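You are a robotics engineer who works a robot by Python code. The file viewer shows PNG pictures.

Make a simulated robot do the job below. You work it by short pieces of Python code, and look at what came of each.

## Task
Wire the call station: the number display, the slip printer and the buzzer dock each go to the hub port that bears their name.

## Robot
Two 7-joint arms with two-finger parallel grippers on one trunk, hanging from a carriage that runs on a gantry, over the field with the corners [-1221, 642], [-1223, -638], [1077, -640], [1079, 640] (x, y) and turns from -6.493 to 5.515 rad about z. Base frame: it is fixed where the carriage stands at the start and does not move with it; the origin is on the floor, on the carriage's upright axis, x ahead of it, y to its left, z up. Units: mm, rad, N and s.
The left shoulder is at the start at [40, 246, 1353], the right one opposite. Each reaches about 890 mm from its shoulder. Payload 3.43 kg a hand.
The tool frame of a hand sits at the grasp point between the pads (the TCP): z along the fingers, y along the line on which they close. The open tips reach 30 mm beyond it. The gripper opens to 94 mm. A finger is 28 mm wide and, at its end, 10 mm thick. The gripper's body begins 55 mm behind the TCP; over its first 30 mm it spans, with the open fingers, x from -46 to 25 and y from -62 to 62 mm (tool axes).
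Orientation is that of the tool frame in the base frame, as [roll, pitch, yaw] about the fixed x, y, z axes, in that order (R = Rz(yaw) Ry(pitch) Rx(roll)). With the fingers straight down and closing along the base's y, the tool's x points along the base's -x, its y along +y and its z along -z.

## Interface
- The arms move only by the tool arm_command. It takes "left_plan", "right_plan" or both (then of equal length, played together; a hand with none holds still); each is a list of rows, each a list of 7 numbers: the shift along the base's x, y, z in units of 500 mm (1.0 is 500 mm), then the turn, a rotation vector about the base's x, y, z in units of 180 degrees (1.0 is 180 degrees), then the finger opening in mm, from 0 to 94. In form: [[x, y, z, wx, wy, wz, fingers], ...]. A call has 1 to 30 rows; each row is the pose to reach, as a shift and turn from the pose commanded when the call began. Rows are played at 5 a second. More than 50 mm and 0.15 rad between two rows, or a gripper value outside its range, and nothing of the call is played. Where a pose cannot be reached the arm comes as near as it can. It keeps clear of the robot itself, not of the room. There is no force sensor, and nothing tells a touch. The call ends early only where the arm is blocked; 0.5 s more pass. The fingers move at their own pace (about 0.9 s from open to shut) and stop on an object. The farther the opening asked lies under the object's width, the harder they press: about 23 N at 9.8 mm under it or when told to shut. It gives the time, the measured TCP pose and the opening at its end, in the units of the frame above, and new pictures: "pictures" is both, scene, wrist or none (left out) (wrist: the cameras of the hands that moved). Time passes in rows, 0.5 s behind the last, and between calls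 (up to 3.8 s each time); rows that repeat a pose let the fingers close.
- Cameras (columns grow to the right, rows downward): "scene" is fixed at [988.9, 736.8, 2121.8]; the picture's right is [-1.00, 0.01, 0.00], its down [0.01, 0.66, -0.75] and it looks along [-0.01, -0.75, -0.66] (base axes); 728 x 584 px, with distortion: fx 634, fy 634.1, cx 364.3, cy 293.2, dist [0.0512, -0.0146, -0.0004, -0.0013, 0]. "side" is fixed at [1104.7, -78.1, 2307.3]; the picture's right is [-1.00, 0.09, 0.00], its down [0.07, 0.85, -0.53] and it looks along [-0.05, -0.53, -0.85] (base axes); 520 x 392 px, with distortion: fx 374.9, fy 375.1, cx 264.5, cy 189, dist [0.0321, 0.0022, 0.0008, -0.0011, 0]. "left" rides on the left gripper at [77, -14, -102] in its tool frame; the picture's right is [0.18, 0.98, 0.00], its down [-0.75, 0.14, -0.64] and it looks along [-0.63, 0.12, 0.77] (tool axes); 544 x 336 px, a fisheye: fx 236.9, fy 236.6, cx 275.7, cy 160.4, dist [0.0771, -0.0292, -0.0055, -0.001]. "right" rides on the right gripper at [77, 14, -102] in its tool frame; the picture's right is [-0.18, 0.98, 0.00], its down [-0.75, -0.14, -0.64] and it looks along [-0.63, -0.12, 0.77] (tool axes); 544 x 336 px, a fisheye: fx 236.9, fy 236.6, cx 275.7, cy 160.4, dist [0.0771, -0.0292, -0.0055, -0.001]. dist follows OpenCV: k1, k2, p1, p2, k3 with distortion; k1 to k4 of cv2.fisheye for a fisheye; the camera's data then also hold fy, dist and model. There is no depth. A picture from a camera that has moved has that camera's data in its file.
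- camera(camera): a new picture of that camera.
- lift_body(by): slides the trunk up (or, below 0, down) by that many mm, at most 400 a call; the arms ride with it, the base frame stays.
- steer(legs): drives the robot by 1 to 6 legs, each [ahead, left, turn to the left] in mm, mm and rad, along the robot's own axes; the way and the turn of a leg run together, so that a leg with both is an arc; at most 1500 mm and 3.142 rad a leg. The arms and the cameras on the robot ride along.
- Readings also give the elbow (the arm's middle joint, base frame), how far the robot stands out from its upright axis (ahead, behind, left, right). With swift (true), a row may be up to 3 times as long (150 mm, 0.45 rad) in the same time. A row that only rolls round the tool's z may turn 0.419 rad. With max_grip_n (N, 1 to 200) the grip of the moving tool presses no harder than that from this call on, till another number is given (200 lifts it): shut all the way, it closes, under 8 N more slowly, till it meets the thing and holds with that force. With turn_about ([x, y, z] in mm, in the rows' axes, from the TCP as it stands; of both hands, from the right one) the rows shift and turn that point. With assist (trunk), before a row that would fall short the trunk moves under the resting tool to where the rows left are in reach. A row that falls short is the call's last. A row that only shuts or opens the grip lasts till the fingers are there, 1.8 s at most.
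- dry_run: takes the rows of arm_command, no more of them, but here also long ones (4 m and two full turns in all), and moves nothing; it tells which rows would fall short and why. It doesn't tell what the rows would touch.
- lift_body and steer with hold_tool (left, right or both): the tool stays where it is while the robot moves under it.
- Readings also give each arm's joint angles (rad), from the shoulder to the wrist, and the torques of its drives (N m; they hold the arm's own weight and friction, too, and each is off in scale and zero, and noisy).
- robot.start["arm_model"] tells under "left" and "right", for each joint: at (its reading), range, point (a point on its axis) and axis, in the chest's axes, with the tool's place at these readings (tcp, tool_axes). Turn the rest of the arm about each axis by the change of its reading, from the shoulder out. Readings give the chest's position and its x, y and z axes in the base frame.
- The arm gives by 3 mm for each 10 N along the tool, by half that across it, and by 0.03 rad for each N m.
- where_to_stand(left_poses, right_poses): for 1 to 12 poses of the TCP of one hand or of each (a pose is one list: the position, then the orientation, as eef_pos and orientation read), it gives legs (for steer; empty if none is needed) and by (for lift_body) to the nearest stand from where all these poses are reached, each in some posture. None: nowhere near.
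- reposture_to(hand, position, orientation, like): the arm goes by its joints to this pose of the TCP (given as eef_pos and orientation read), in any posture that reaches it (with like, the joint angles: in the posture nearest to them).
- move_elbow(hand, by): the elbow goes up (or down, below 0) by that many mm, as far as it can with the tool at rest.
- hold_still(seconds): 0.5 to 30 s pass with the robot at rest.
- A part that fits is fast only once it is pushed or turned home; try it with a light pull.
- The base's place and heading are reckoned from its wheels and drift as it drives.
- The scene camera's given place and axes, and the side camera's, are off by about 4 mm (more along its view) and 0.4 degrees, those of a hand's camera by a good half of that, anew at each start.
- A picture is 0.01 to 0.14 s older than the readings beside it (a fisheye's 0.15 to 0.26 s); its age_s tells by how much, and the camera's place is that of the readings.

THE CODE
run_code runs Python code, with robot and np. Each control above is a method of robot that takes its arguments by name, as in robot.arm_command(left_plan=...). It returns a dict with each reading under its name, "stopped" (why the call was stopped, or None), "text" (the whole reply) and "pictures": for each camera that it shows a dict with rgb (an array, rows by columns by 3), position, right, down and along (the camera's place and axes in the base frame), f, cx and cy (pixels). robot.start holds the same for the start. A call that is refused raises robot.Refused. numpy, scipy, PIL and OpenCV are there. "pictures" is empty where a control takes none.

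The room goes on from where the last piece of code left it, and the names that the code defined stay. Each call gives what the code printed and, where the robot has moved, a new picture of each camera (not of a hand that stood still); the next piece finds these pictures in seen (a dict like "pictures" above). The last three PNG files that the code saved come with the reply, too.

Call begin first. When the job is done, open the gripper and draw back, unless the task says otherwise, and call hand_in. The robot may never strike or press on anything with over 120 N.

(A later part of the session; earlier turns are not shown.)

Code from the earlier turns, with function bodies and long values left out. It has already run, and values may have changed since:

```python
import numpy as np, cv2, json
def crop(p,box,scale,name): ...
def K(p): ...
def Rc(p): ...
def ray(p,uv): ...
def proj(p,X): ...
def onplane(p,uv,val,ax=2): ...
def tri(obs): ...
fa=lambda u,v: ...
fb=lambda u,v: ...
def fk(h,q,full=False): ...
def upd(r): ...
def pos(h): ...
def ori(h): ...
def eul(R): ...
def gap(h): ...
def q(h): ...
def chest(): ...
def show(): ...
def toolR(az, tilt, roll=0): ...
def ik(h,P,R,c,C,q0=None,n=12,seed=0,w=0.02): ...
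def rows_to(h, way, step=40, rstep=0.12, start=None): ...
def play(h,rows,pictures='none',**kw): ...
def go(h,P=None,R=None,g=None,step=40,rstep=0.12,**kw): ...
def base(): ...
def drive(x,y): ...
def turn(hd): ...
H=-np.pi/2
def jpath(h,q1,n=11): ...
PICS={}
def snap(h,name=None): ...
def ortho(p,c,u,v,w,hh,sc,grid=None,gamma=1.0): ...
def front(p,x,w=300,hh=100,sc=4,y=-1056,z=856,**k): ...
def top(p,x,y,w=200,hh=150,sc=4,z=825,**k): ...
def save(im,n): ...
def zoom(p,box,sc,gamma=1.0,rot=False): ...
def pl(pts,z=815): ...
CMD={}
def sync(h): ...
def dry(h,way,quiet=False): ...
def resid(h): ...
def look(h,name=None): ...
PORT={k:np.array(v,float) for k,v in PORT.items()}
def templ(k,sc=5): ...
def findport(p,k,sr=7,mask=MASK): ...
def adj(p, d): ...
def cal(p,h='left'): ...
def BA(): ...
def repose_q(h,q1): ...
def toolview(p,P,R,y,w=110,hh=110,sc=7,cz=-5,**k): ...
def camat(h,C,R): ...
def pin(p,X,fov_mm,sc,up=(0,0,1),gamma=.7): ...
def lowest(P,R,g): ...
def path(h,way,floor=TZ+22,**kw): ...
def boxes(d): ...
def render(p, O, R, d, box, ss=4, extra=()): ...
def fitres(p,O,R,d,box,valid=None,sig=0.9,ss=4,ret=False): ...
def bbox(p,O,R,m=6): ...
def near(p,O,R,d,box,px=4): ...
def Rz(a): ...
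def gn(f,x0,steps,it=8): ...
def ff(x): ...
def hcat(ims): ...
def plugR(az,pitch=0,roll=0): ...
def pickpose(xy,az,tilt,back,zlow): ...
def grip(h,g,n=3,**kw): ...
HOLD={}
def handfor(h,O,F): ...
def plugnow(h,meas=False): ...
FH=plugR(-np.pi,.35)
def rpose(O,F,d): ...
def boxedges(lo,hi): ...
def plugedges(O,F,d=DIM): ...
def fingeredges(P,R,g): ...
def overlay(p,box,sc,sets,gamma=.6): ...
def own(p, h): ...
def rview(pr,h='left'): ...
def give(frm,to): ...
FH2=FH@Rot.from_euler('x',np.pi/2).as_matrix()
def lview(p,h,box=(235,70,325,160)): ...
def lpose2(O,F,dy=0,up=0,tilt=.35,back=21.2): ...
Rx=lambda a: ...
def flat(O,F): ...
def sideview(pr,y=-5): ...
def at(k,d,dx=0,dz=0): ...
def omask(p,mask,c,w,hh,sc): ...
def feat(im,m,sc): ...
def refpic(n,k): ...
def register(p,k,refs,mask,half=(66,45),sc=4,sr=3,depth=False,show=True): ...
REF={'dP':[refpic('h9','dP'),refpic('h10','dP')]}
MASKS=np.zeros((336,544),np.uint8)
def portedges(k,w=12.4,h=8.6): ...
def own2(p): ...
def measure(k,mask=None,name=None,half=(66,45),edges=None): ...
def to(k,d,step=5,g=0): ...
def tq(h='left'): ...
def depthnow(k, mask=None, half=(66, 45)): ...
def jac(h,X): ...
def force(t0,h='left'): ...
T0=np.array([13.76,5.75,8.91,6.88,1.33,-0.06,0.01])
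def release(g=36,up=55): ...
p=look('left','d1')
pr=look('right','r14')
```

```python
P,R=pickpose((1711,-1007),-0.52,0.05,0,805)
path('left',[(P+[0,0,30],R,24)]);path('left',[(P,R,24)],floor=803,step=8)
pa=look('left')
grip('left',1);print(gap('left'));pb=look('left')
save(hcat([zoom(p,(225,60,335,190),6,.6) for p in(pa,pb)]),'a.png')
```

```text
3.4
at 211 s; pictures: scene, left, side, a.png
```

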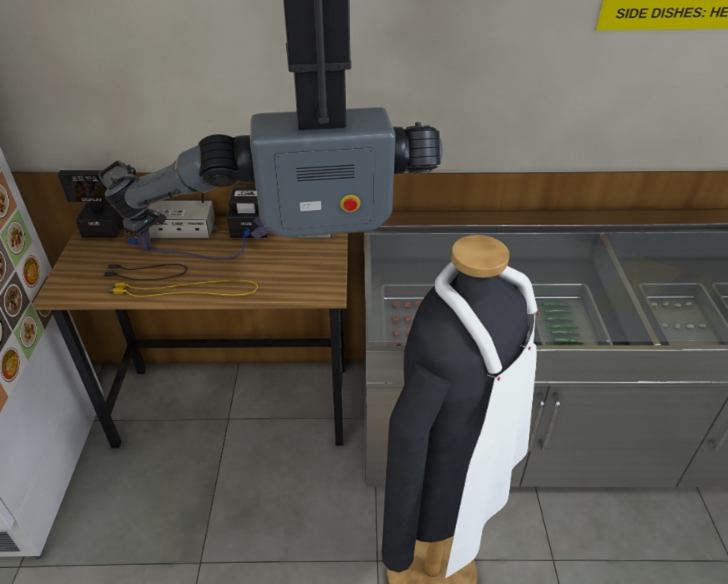

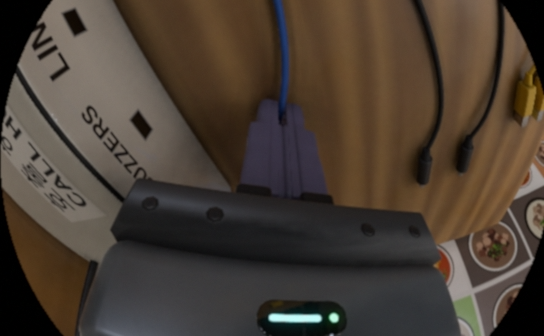

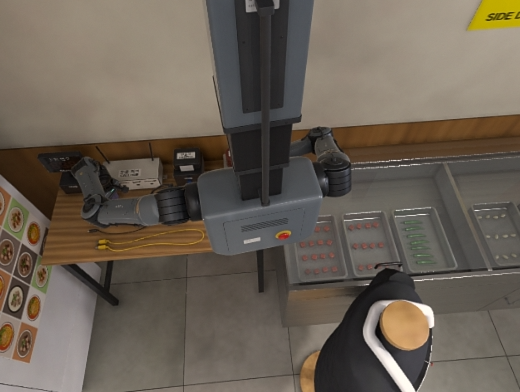

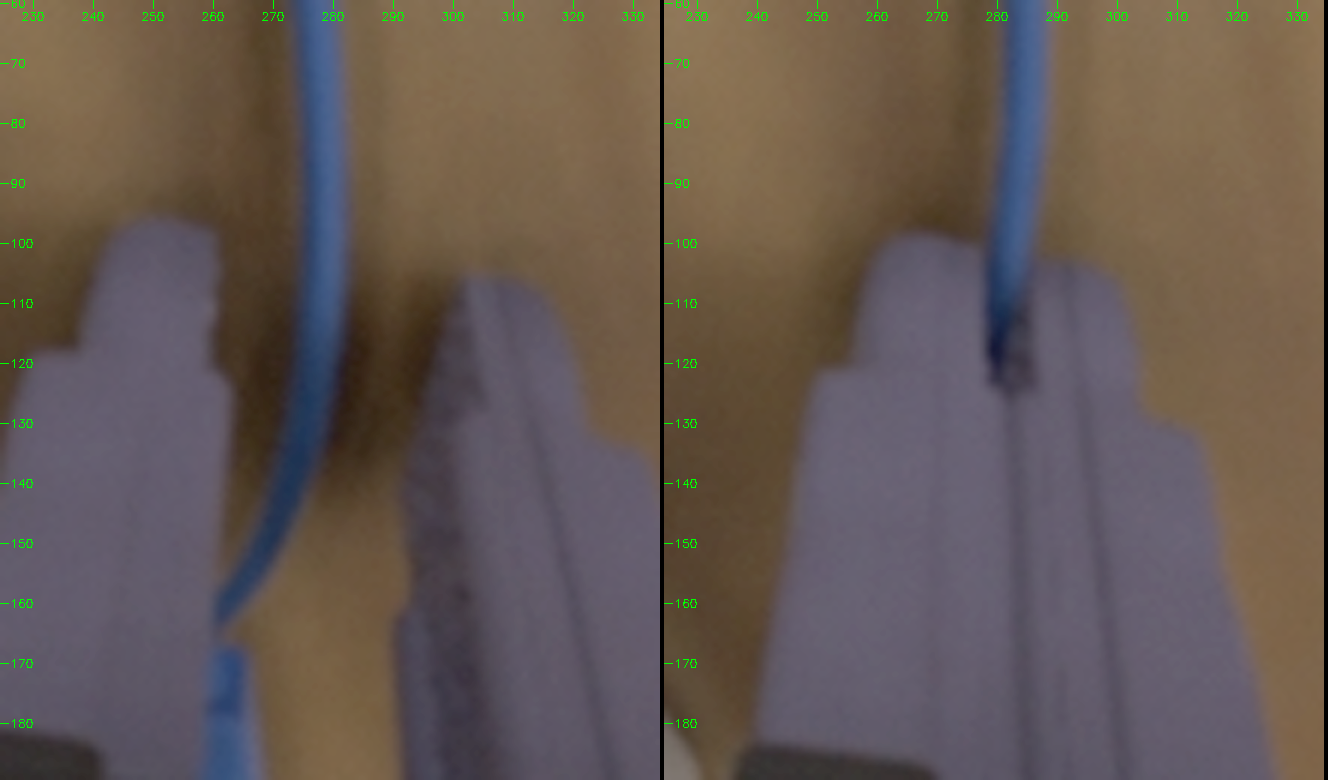

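```python
P2=P+[-45,45,1.5];path('left',[(P2,R,1)],floor=803,step=8)
grip('left',26);path('left',[(P2+[0,0,35],R,26)],step=12)
path('left',[((1715,-985,868),toolR(-.5,.1),60)]);look('left','b10')
path('left',[((1715,-985,865),toolR(-1.3,.1),70)]);look('left','b11');show()
save(hcat([top(cal(PICS[n]),1715,-995,80,70,9,z=816,grid=5,gamma=.6) for n in('b10','b11')]),'a.png')
```

```text
left [1715.6 -984.9  863.3] [-3.14  0.1   1.84] gap 70.1 q [ 0.45  1.16 -0.64  1.19 -1.17 -0.28  1.49] elb [1634.4, -695.9, 1212.0]
right [1289.4 -898.6  976.5] [3.14 0.9  3.13] gap 60.0 q [ 1.02  0.29 -1.74  1.96 -0.4  -0.54  1.18] elb [803.2, -990.1, 1163.6]
base [1072.0, -632.2, -1.449] chest [1073.7, -635.9, 1343.7] out [466.0, 94.0, 669.0, 374.0] t 219.6
at 220 s; pictures: scene, left, side, a.png
```

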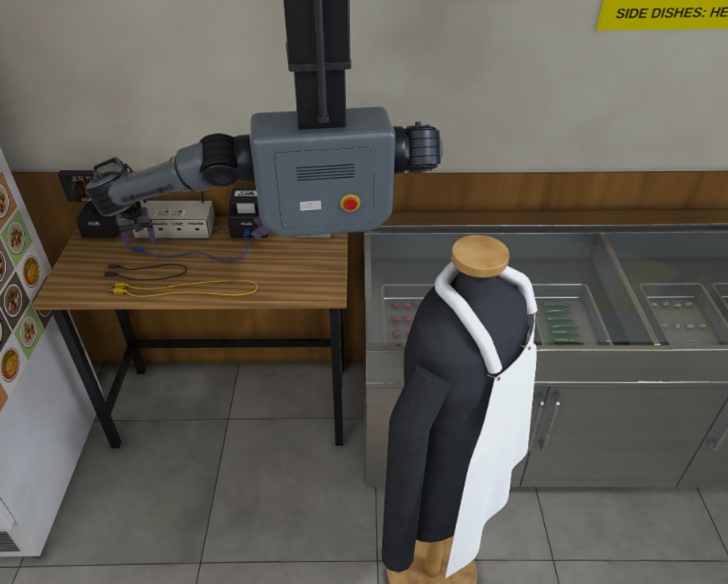

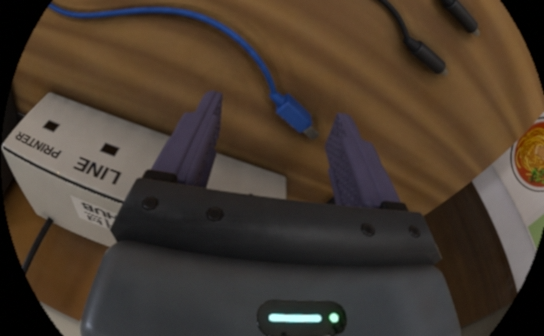

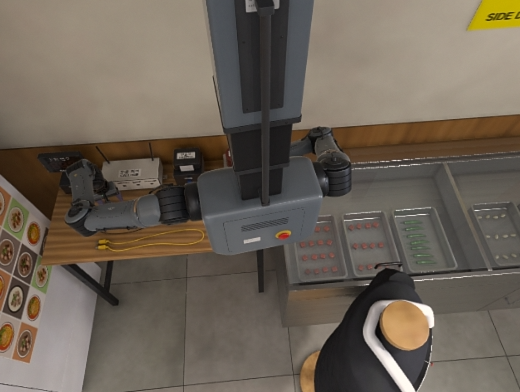

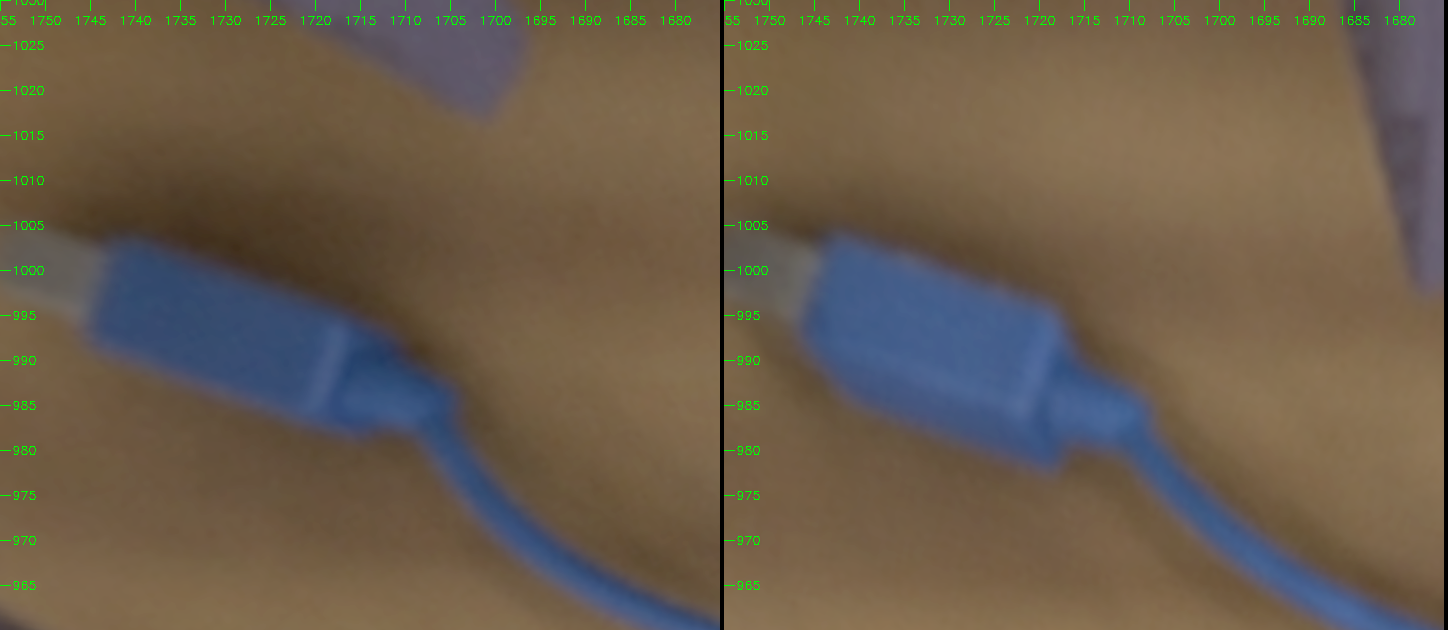

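```python
def pick(xy,az,tilt=.1,back=21,zlow=804.5,g=26,zc=809):
    P,R=pickpose(xy,az,tilt,back,zlow);P=P-R[:,1]*.8
    path('left',[(P+[0,0,28],R,g)]);path('left',[(P+[0,0,6],R,g),(P,R,g)],floor=802,step=8)
    pa=look('left');print(resid('left'))
    HOLD['left']=(R.T@(np.r_[xy,zc]-P)*[1,0,1],R.T@plugR(az));return pa
pa=pick((1744.3,-998),-.33)
save(hcat([zoom(pa,(235,70,325,180),7,.6),zoom(PICS['b5'],(235,70,325,180),7,.6)]),'a.png')
```

```text
[-0.94 -0.02 -0.35 -3.38  1.16  1.05]
at 223 s; pictures: scene, left, side, a.png
```

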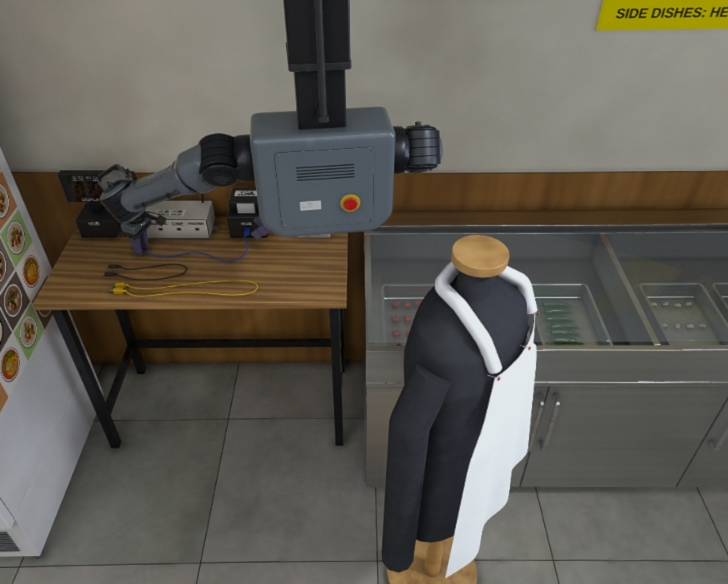

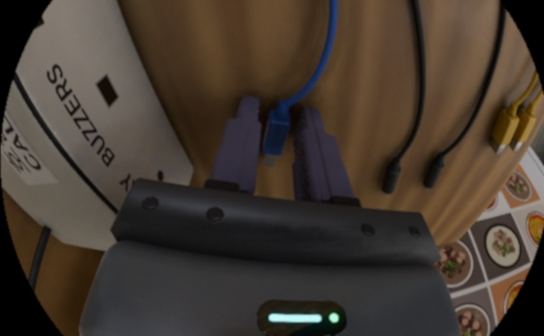

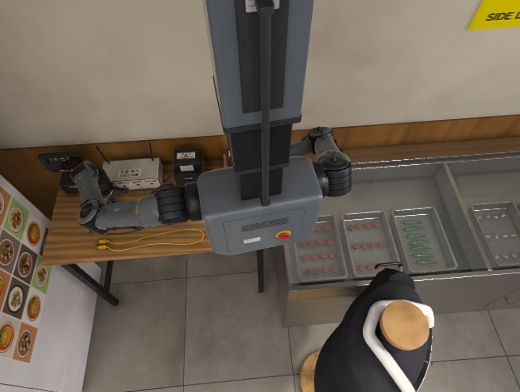

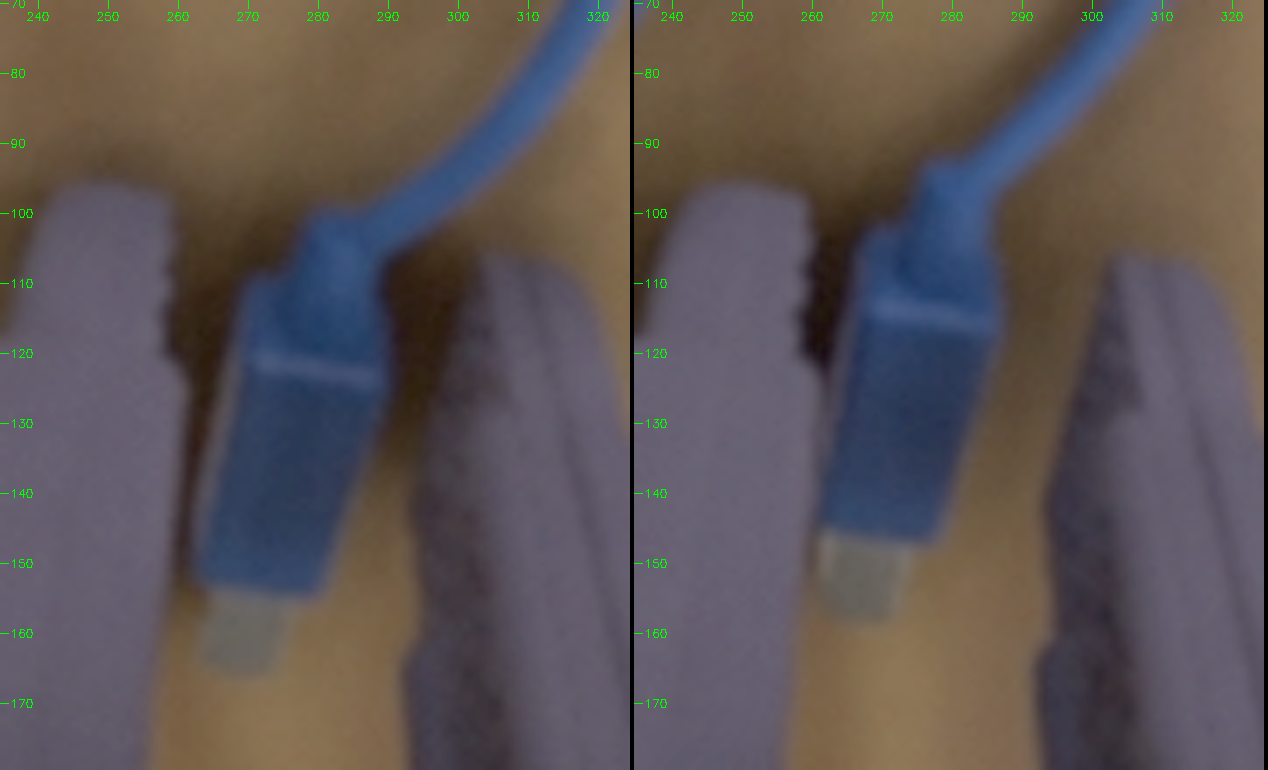

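```python
grip('left',0);print(gap('left'));assert 11<gap('left')<13
HOLD['left']=(HOLD['left'][0]+[-1,0,0],HOLD['left'][1])
P,R=CMD['left'];path('left',[(P+[-10,0,50],R,0)],step=15,floor=802);pa=look('left')
OH=np.array([1470,-900,945.])
path('right',[(*rpose(OH,FH,80),26)])
path('left',[(*handfor('left',(1660,-960,890),plugR(-.9)),0),(*handfor('left',(1570,-940,920),plugR(H,.2)),0),(*handfor('left',(1500,-910,935),plugR(-2.4,.3)),0),(*handfor('left',OH,FH),0)],step=25,rstep=.1)
path('right',[(*rpose(OH,FH,22),24)],step=15);pr=look('right');pb=look('left');show()
save(hcat([zoom(pa,(245,80,315,170),8,.6),zoom(pb,(245,80,315,170),8,.6),rview(pr)]),'a.png')
```

```text
11.9
left [1502.9 -900.4  961.9] [3.14 0.45 0.  ] gap 11.9 q [-0.13  1.45 -0.21  1.96 -1.19  0.19  0.23] elb [1656.8, -627.5, 1291.1]
right [1419.  -901.   965.6] [3.13 1.22 3.13] gap 24.1 q [ 0.83  0.01 -1.74  1.52 -0.01 -0.25  0.88] elb [889.9, -945.4, 1110.6]
base [1072.0, -632.2, -1.449] chest [1072.3, -633.9, 1344.2] out [375.0, 94.0, 653.0, 307.0] t 236.0
at 236 s; pictures: scene, right, left, side, a.png
```

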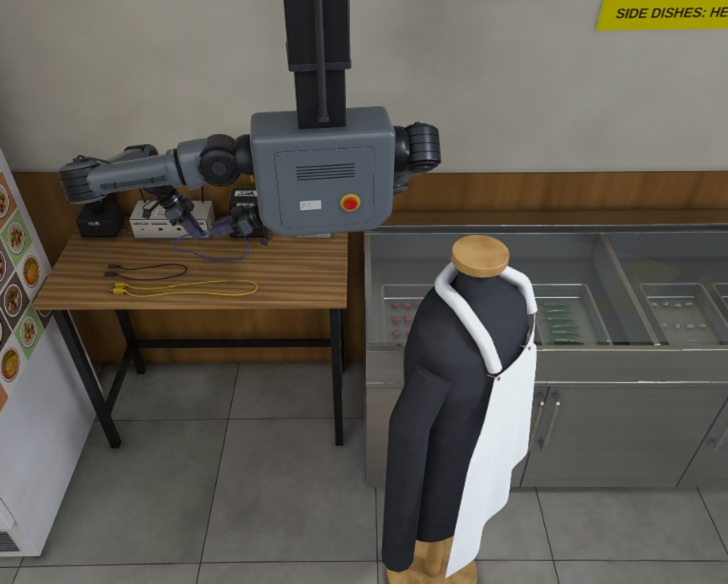

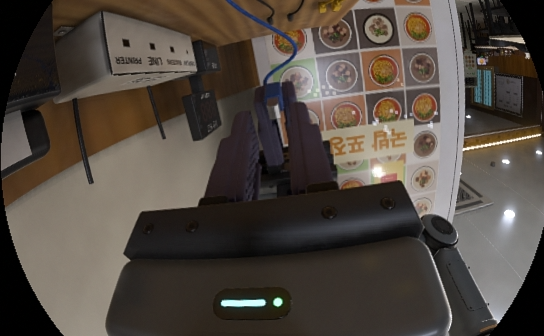

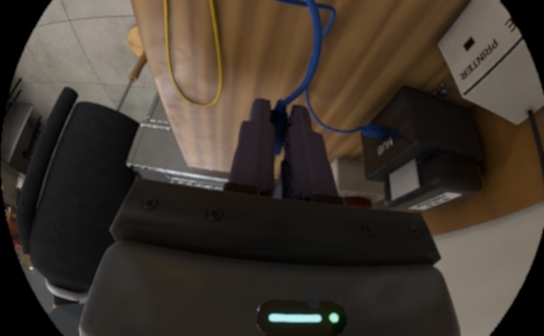

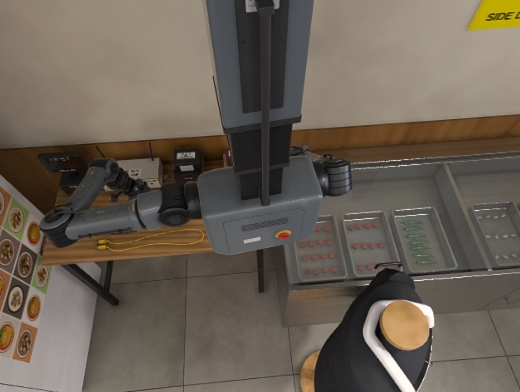

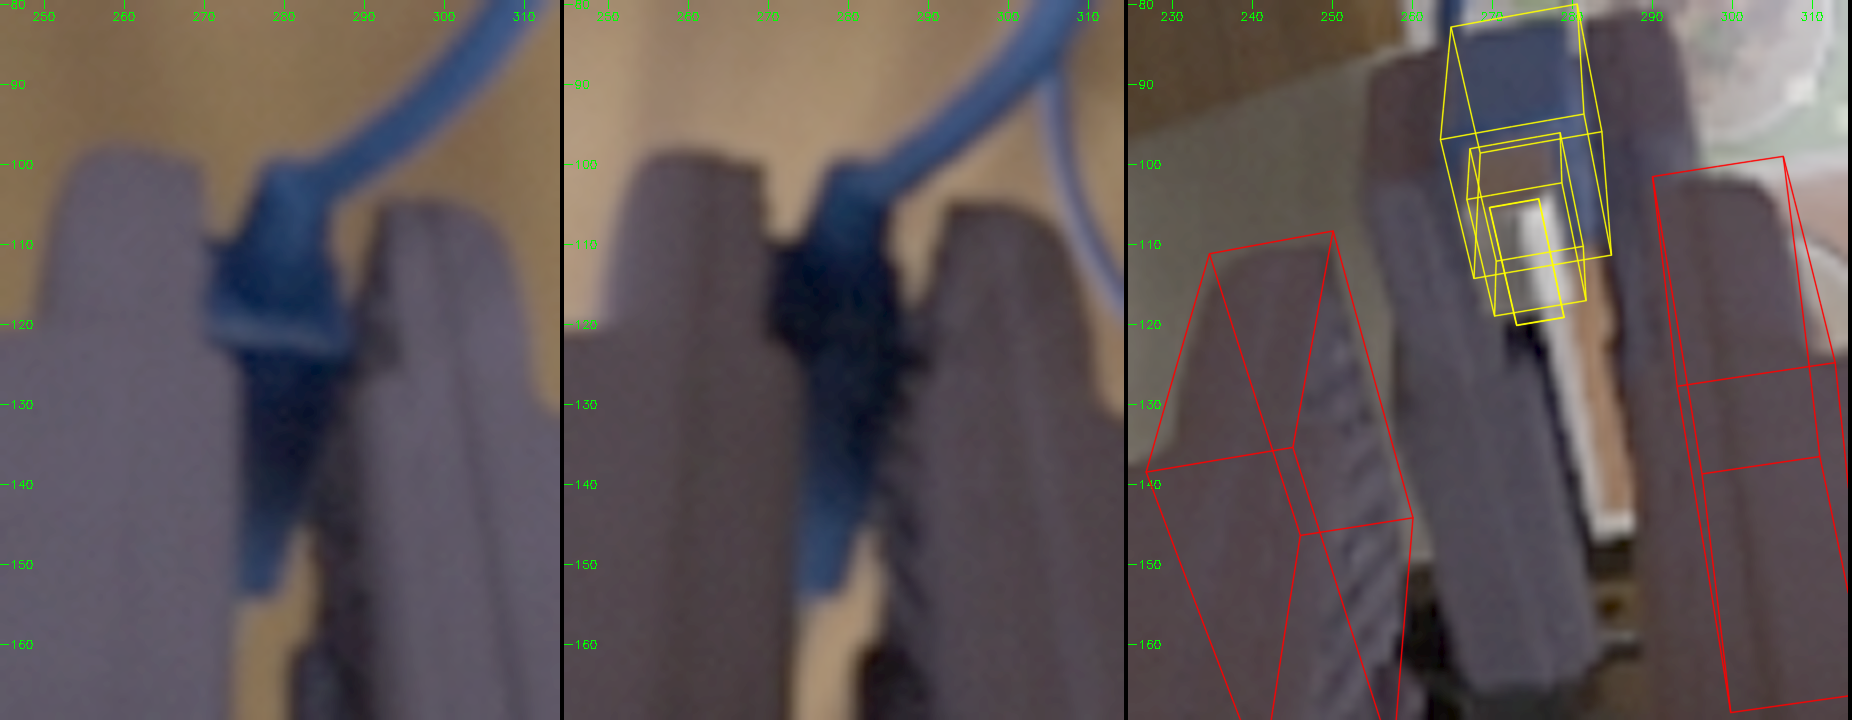

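```python
def take_and_roll(roll):
    global FH2
    path('right',[(*rpose(OH,FH,-1),22)],step=8);pr0=look('right');im0=rview(pr0)
    grip('right',0);print('gaps',gap('right'),gap('left'));assert 6<gap('right')<8.3
    give('left','right');grip('left',36)
    P,R=CMD['left'];path('left',[(P-R[:,2]*40,R,36)],step=12)
    FH2=FH@Rx(roll)
    path('right',[(*handfor('right',OH,FH2),0)],rstep=.1);pr2=look('right');print(gap('right'))
    path('left',[(*lpose2(OH,FH,0,25),34)],step=10);pb=look('left')
    save(hcat([im0,zoom(pr2,(235,80,305,170),8,.6),overlay(own2(pb),(235,70,325,160),8,[(plugedges(*plugnow('right',1)),(255,255,0))])]),'a.png')
    print(resid('left'),resid('right'))
take_and_roll(-np.pi/2);show()
```

```text
gaps 7.1 11.9
right [-0.  0. 32.]
7.1
[ 1.75  0.5  -0.41  0.46 -5.    0.62] [ 0.76  0.4  -0.97 -2.    1.21 -1.8 ]
left [1521.3 -899.5  972.5] [-3.14  0.69  0.  ] gap 33.9 q [-0.1   1.48 -0.28  1.78 -1.16  0.53  0.08] elb [1657.6, -634.0, 1300.0]
right [1440.7 -899.6  955. ] [1.92 0.   1.57] gap 7.1 q [ 0.42 -0.08 -1.26  1.42 -0.33 -0.31  1.97] elb [907.5, -843.9, 1041.3]
base [1072.0, -632.2, -1.449] chest [1073.2, -635.6, 1341.3] out [377.0, 94.0, 647.0, 308.0] t 248.5
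at 249 s; pictures: scene, right, left, side
```

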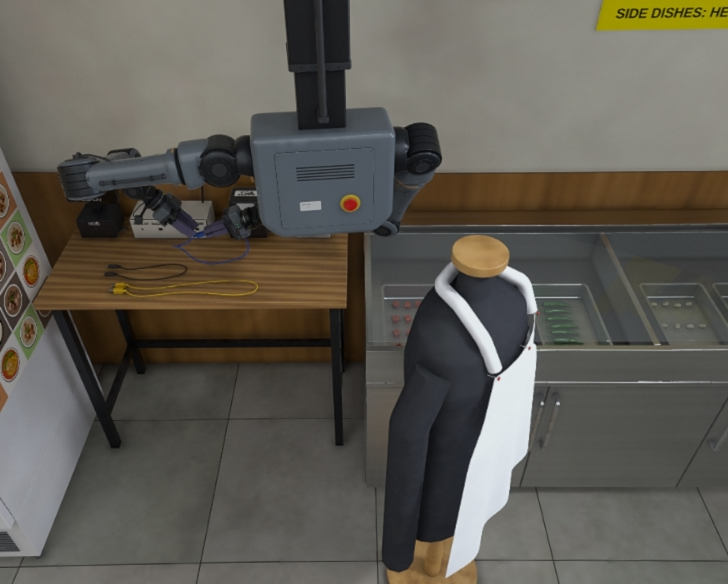

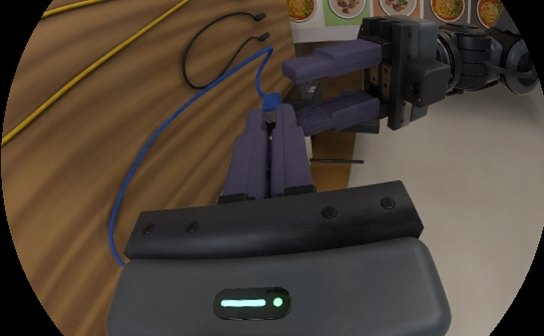

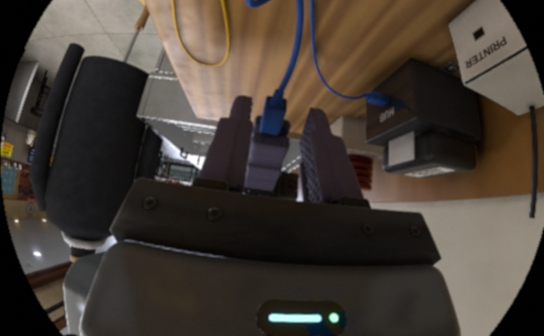

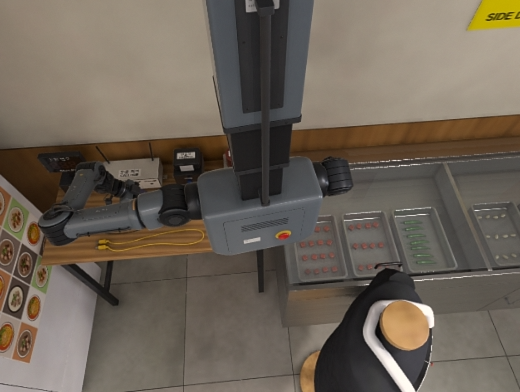

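View /workdir/runs/start0/a.png

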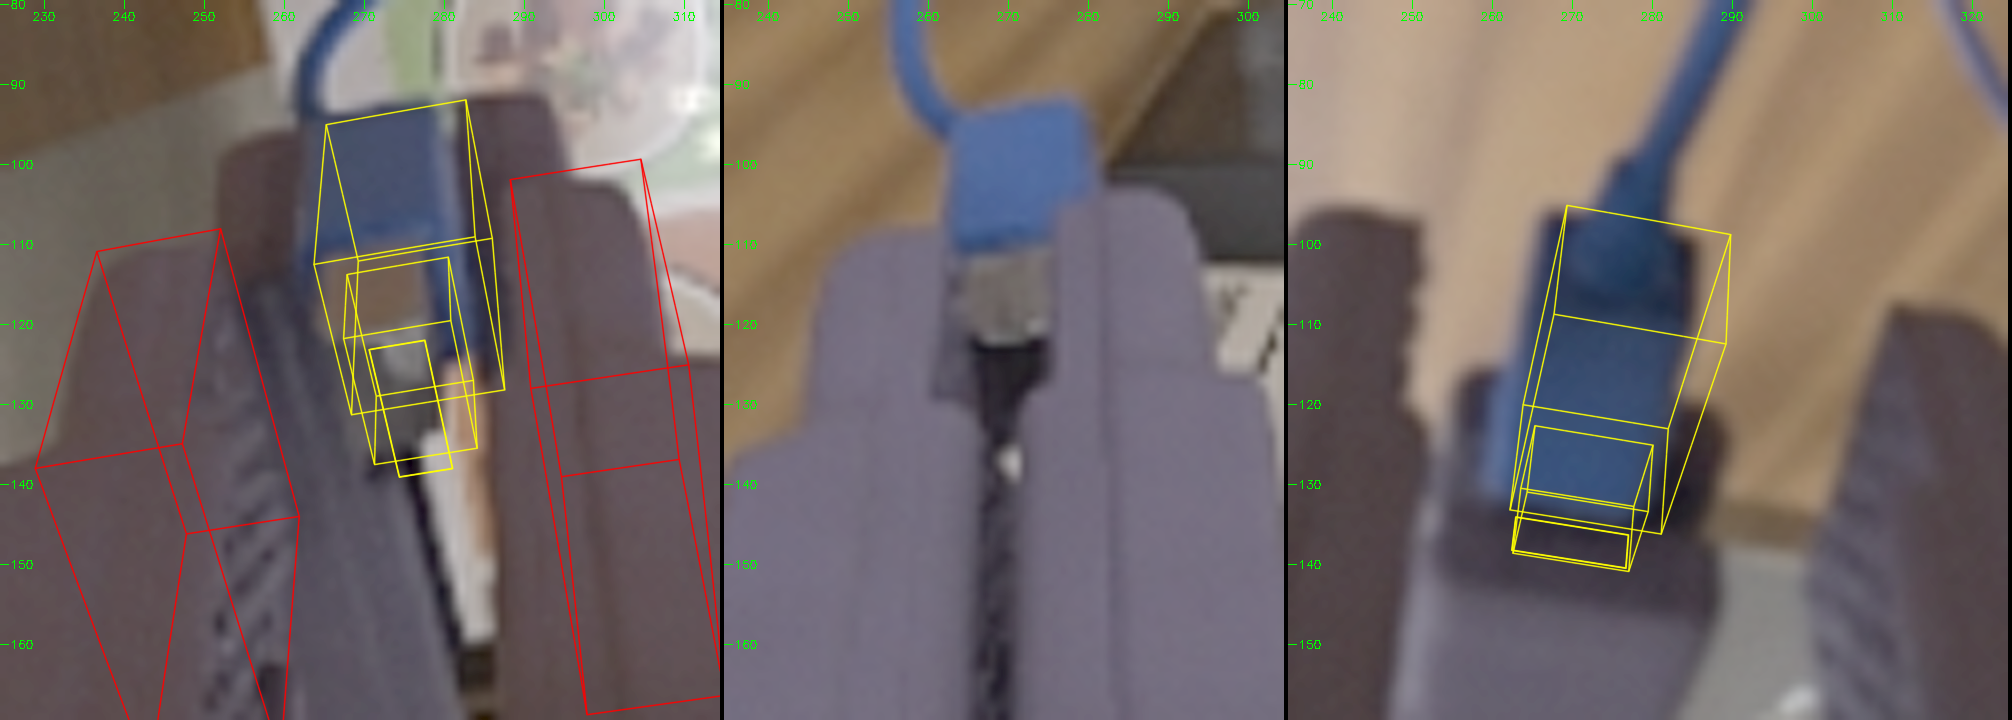

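```python
def retake(dy,roll):
    path('left',[(*lpose2(OH,FH,dy,20),34),(*lpose2(OH,FH,dy,0),32)],step=8);pa=look('left')
    grip('left',0);print('gaps',gap('left'),gap('right'));assert 12.8<gap('left')<15.5
    give('right','left');HOLD['left']=(HOLD['left'][0]*[1,0,1],HOLD['left'][1]@Rx(-roll))
    grip('right',30);P,R=CMD['right'];path('right',[(P-R[:,2]*25,R,30)],step=10)
    path('right',[(*rpose(OH,FH2,75),60)]);path('right',[(*rpose(OH,FH,80),94),((1330,-905,935),toolR(0,.9),94)])
    return pa
def sidecheck():
    path('left',[(*handfor('left',(1465,-905,935),plugR(-2.3,.15)),0),(*handfor('left',(1420,-915,920),plugR(H,0)),0)],step=25,rstep=.1)
    path('right',[((1352,-912,922),toolR(0,.88),94)],step=15)
    pr=look('right');pb=look('left');save(sideview(pr),'b.png');print(HOLD['left'][0]);return pb
pa=retake(-2.1,-np.pi/2);pb=sidecheck()
save(hcat([zoom(pa,(245,95,315,180),8,.6),overlay(own2(pb),(250,95,305,180),8,[(flat(*plugnow('left',1)),(255,255,0))],.5),zoom(pb,(250,95,305,180),8,.5)]),'a.png')
```

```text
gaps 14.2 7.1
left [-19.91   2.1   28.27]
[-19.91   0.    28.27]
at 264 s; pictures: scene, right, left, side, b.png, a.png
```

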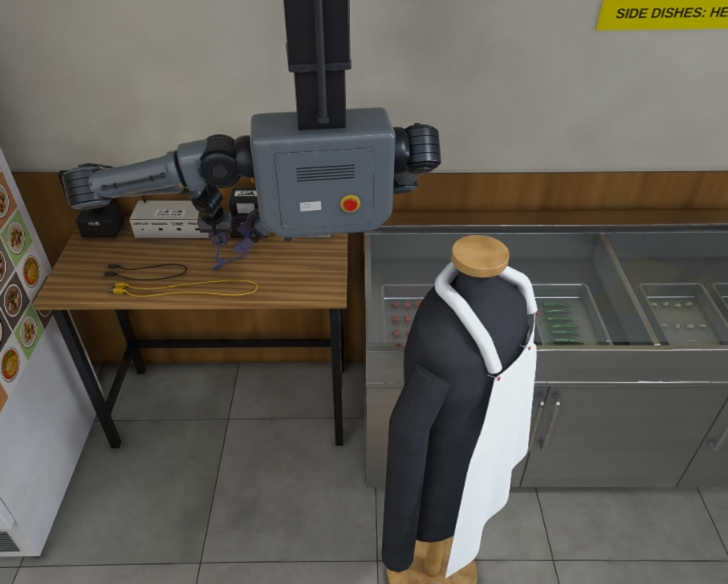

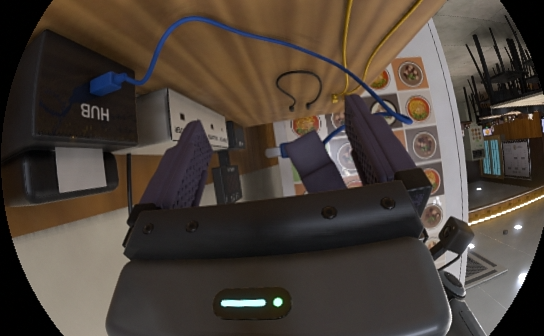

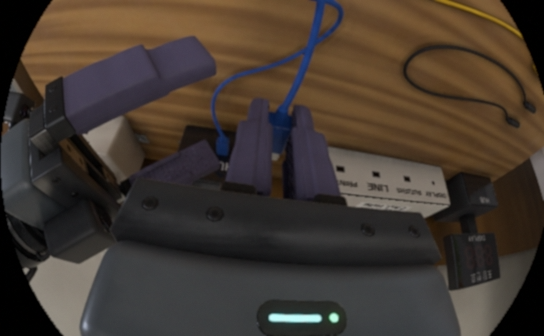

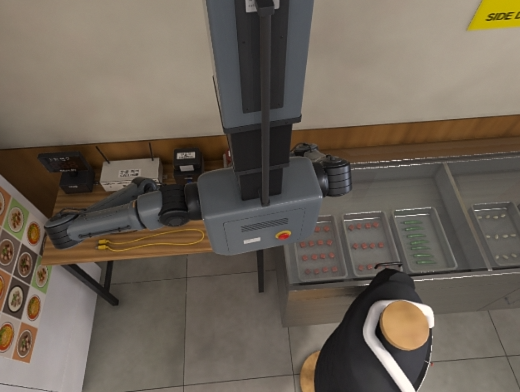

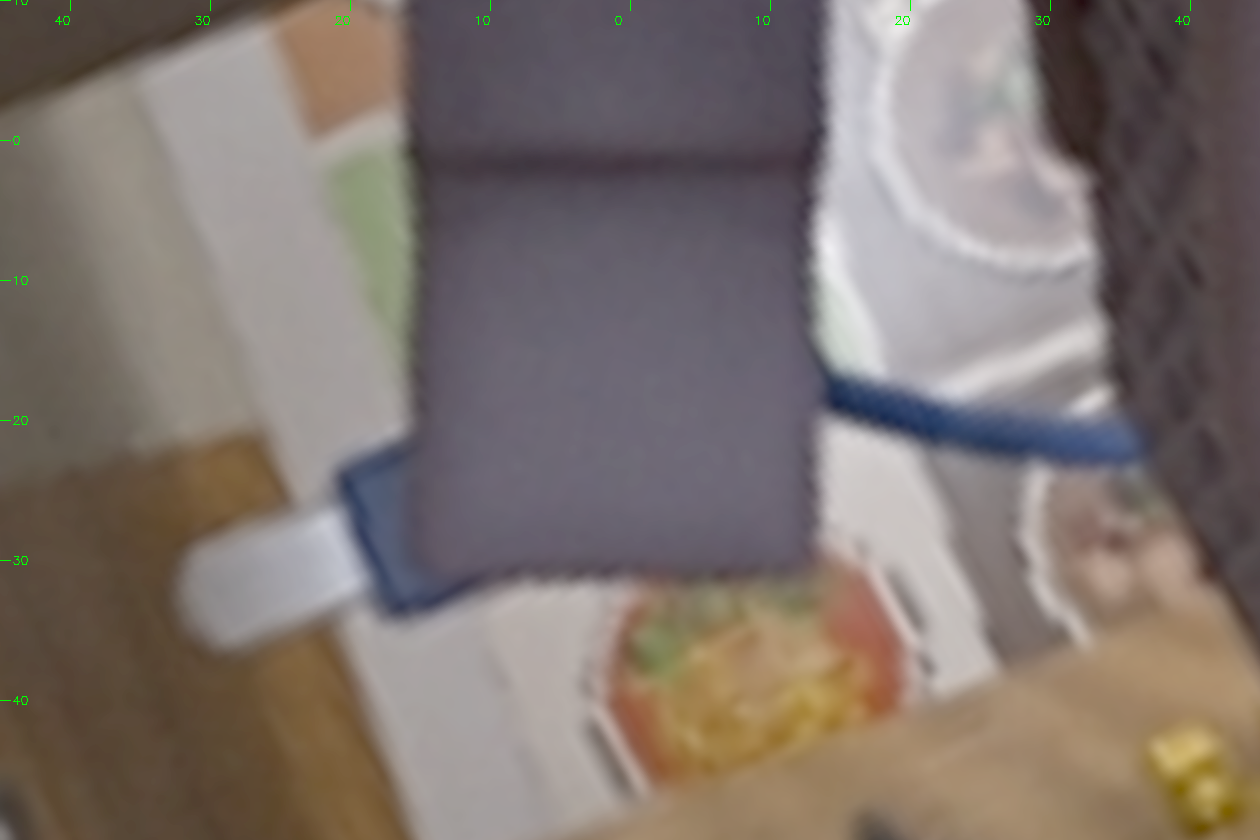

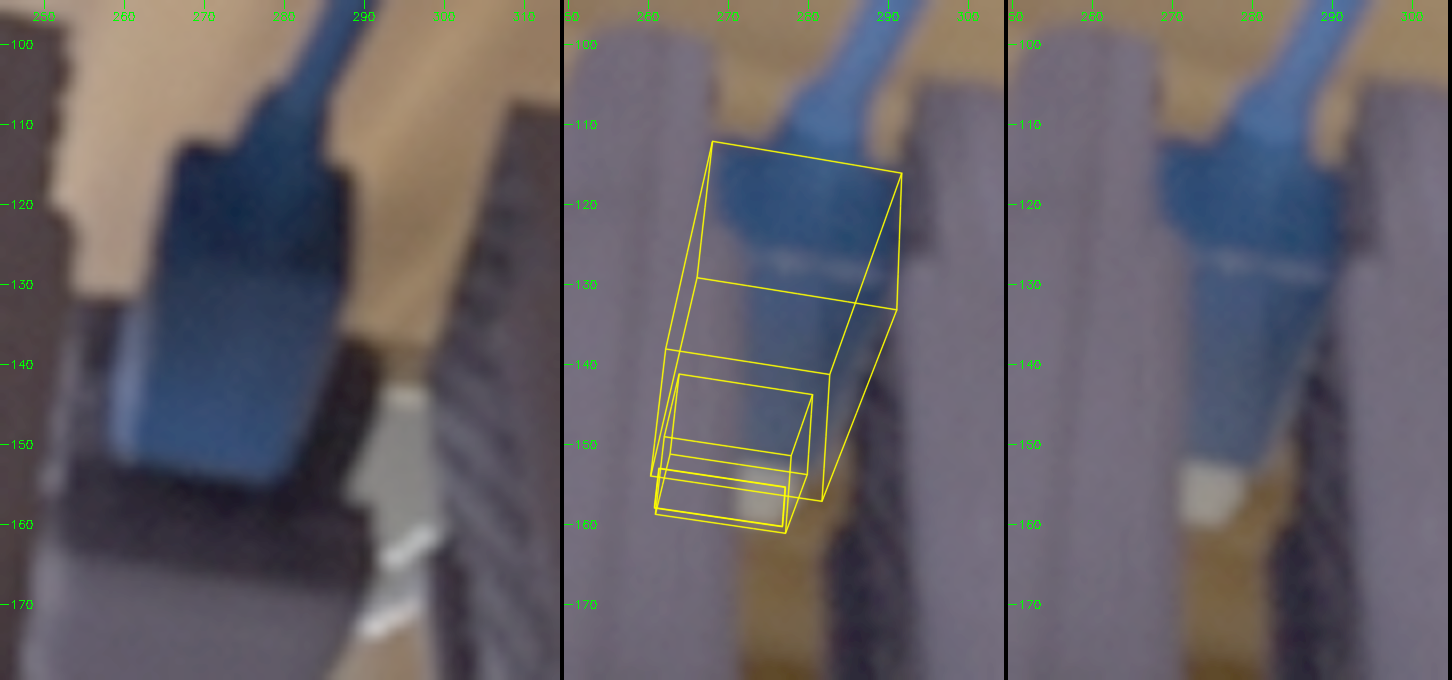

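```python
HOLD['left']=(np.array([-17.8,0,28.0]),HOLD['left'][1])
path('right',[((1290,-900,965),toolR(0,.9),60)],step=20)
REF['hP']=[refpic(n,'hP') for n in('h8','c1','h1')]
COR=np.array([-1.2,0,-.7])
path('left',[(*at('hP',90,-20,40),0),(*at('hP',30,COR[0],COR[2]),0)],step=20,floor=815)
e,im=measure('hP',half=(80,42));COR-=e*[1,0,1]
to('hP',16);e,im2=measure('hP',half=(80,42));T0=tq();print(COR,T0)
save(hcat([im[:,:560],im2]),'a.png')
```

```text
register hP [0.49 0.   0.73] ncc 0.76
nose error [-1.18 16.98 -0.37] resid [-0.58 -0.46 -0.52 -3.   -0.56  2.41]
register hP [1.16 0.   1.91] ncc 0.75
nose error [0.55 5.48 1.6 ] resid [-0.66  2.04 -0.09 -3.    0.55  2.  ]
[-0.02  0.   -0.33] [10.1  13.21  9.18  4.24  0.82  0.05  0.02]
at 270 s; pictures: scene, right, left, side, a.png
```

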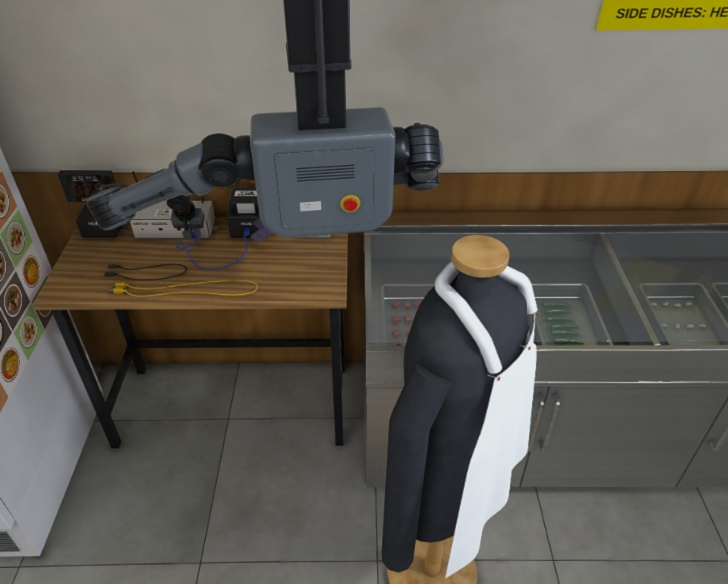

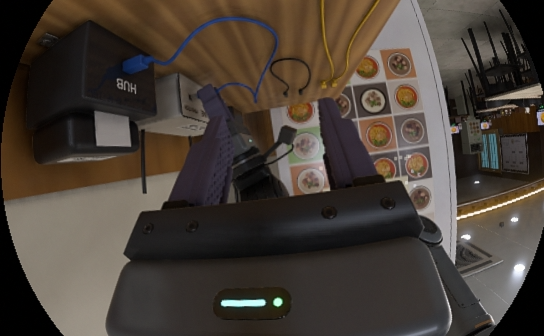

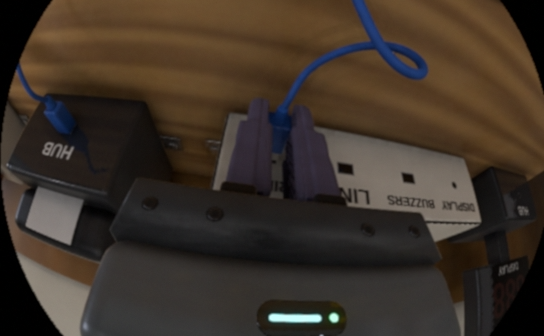

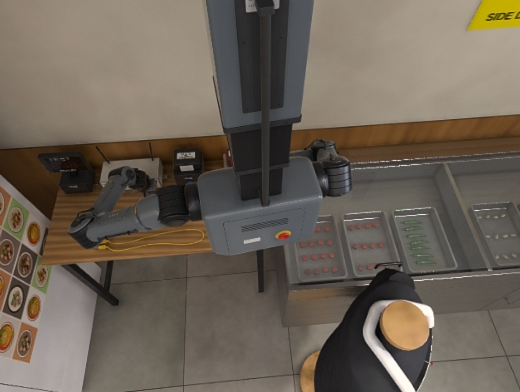

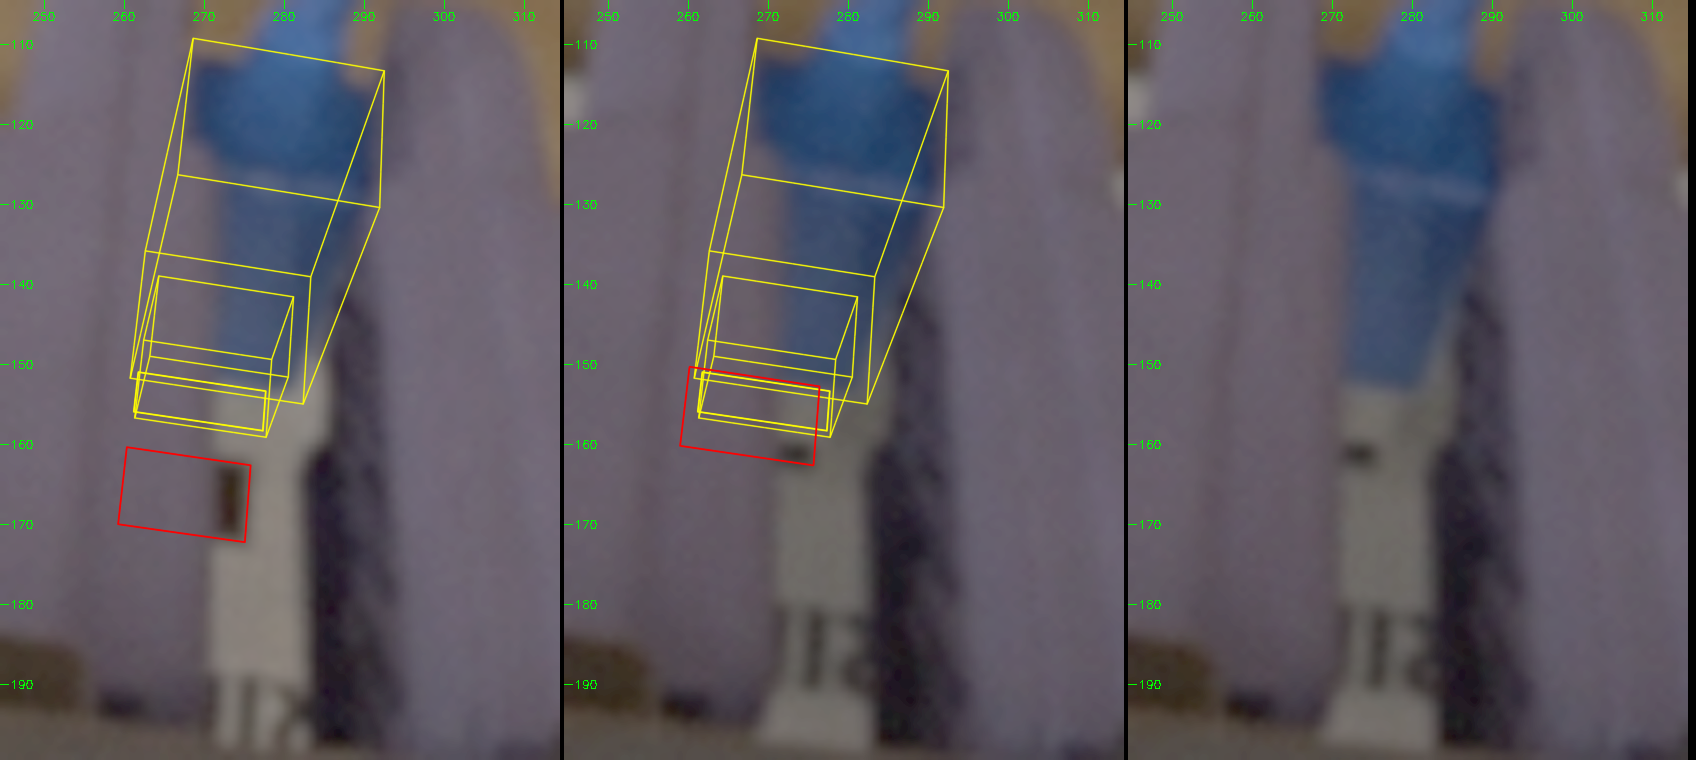

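```python
def measure(k,mask=None,name=None,half=(66,45),edges=None):
    p=look('left',name);p=dict(p);dy=CMD['left'][0][1]-p['tcp'][1];p['tcp']=p['tcp']+[0,dy,0]
    o,D=register(own2(p),k,REF[k],MASKS if mask is None else mask,half=half)
    O,F=plugnow('left',1);O=O+[0,dy,0];e=O+D+F[:,0]*(12.5 if k[1]!='D' else 9)-PORT[k]
    print('nose error',e,'resid',resid('left'))
    E=(edges or flat)(O+D,F)
    return e,hcat([overlay(o,(245,105,315,200),8,[(E,(255,255,0)),(portedges(k),(255,0,0))],.5),zoom(o,(245,105,315,200),8,.5)])
def feed(k,ds,half=(66,45),step=1.5,fmax=20,mask=None,lagmax=None):
    ims=[]
    for d in ds:
        to(k,d,step=step);p,e,dd=depthnow(k,mask,half);F_=force(T0)
        print('cmd',d,'at',e,'pic',round(dd,2),'resid',resid('left'),'F',F_,'gap',gap('left'));ims.append(zoom(p,(255,110,300,195),6,.5))
        if np.linalg.norm(F_)>fmax or resid('left')[1]>9.5:print('halt');break
        if lagmax and d>2 and resid('left')[1]>lagmax:print('lag');break
    save(hcat(ims[-7:]),'c.png');return e
COR+=[-.15,0,-1.0]
to('hP',15);e,im=measure('hP',half=(80,42));T0=tq()
feed('hP',(9,4),half=(80,42),lagmax=3.5)
```

```text
register hP [1.27 0.   1.1 ] ncc 0.74
nose error [ 1.06  2.44 -0.7 ] resid [-0.11  0.54 -0.59 -3.    0.55  2.  ]
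cmd 9 at [ 0.92 10.88 -0.72] pic 12.05 resid [ 0.49  1.94 -0.39 -3.    0.56 -0.  ] F [ 1.64 -1.57 -0.3 ] gap 14.2
cmd 4 at [ 0.63  6.57 -0.43] pic 7.24 resid [-0.11  2.54 -0.49  1.    1.5  -2.34] F [ 1.82 -4.46 -1.04] gap 14.2
at 274 s; pictures: scene, left, side, c.png
```

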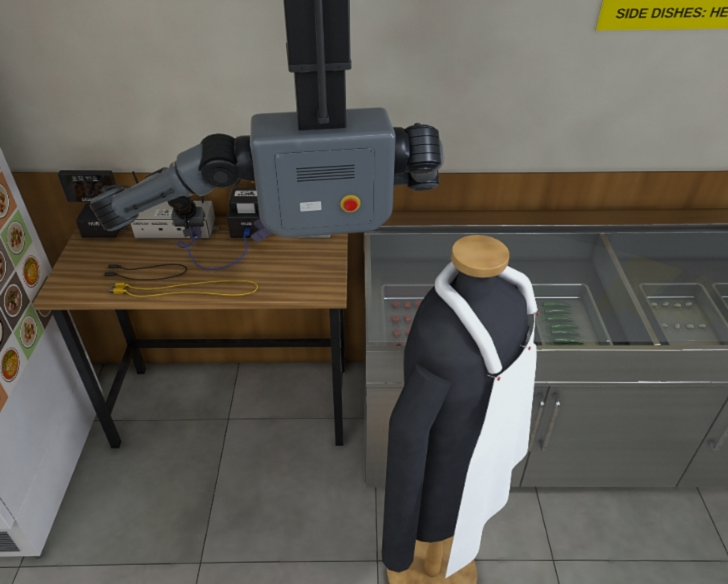

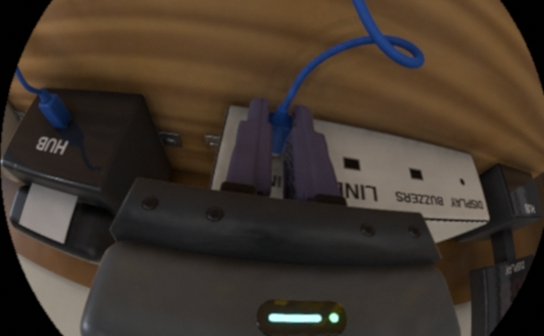

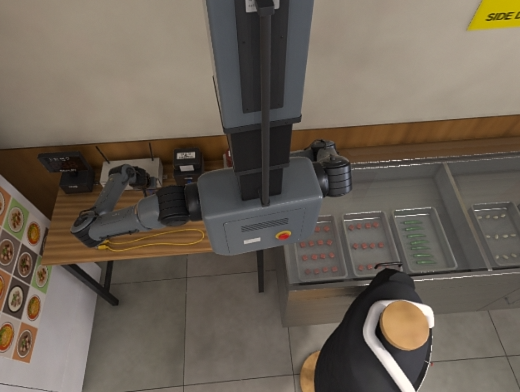

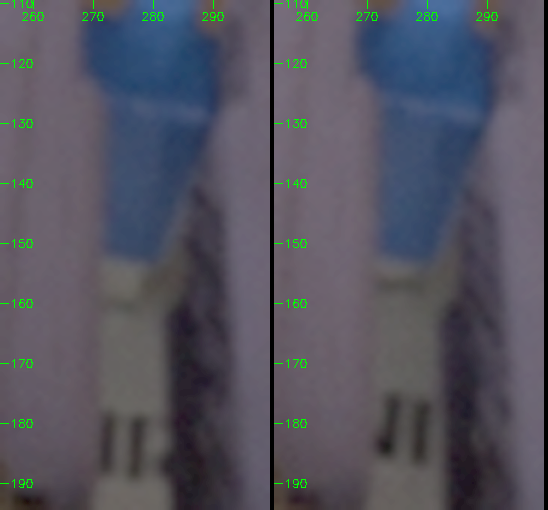

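```python
COR+=[-.3,0,0]
e=feed('hP',(0,-3,-5,-7,-8.5),half=(80,42),step=1)
```

```text
cmd 0 at [ 1.11  4.33 -1.16] pic 6.11 resid [ 0.29  4.24  0.11  4.    1.49 -5.34] F [ 2.37 -8.52 -3.41] gap 14.2
cmd -3 at [ 1.08  3.07 -1.27] pic 4.99 resid [ 1.19  5.94  1.51  6.   -0.57 -2.59] F [  1.5  -11.68  -4.58] gap 14.2
cmd -5 at [ 0.6   0.27 -0.52] pic 1.03 resid [ 0.19  5.14 -0.19  6.   -0.57 -2.59] F [ 1.08 -9.62 -3.04] gap 14.2
cmd -7 at [ 0.52 -0.03 -0.4 ] pic 0.55 resid [ 0.29  6.84 -0.09  6.    2.43 -2.68] F [  2.64 -13.08  -4.77] gap 14.2
cmd -8.5 at [ 0.53 -0.03 -0.5 ] pic 0.69 resid [ 0.29  8.34 -0.09  6.    0.55 -3.  ] F [  2.39 -14.61  -5.54] gap 14.2
at 280 s; pictures: scene, left, side, c.png
```

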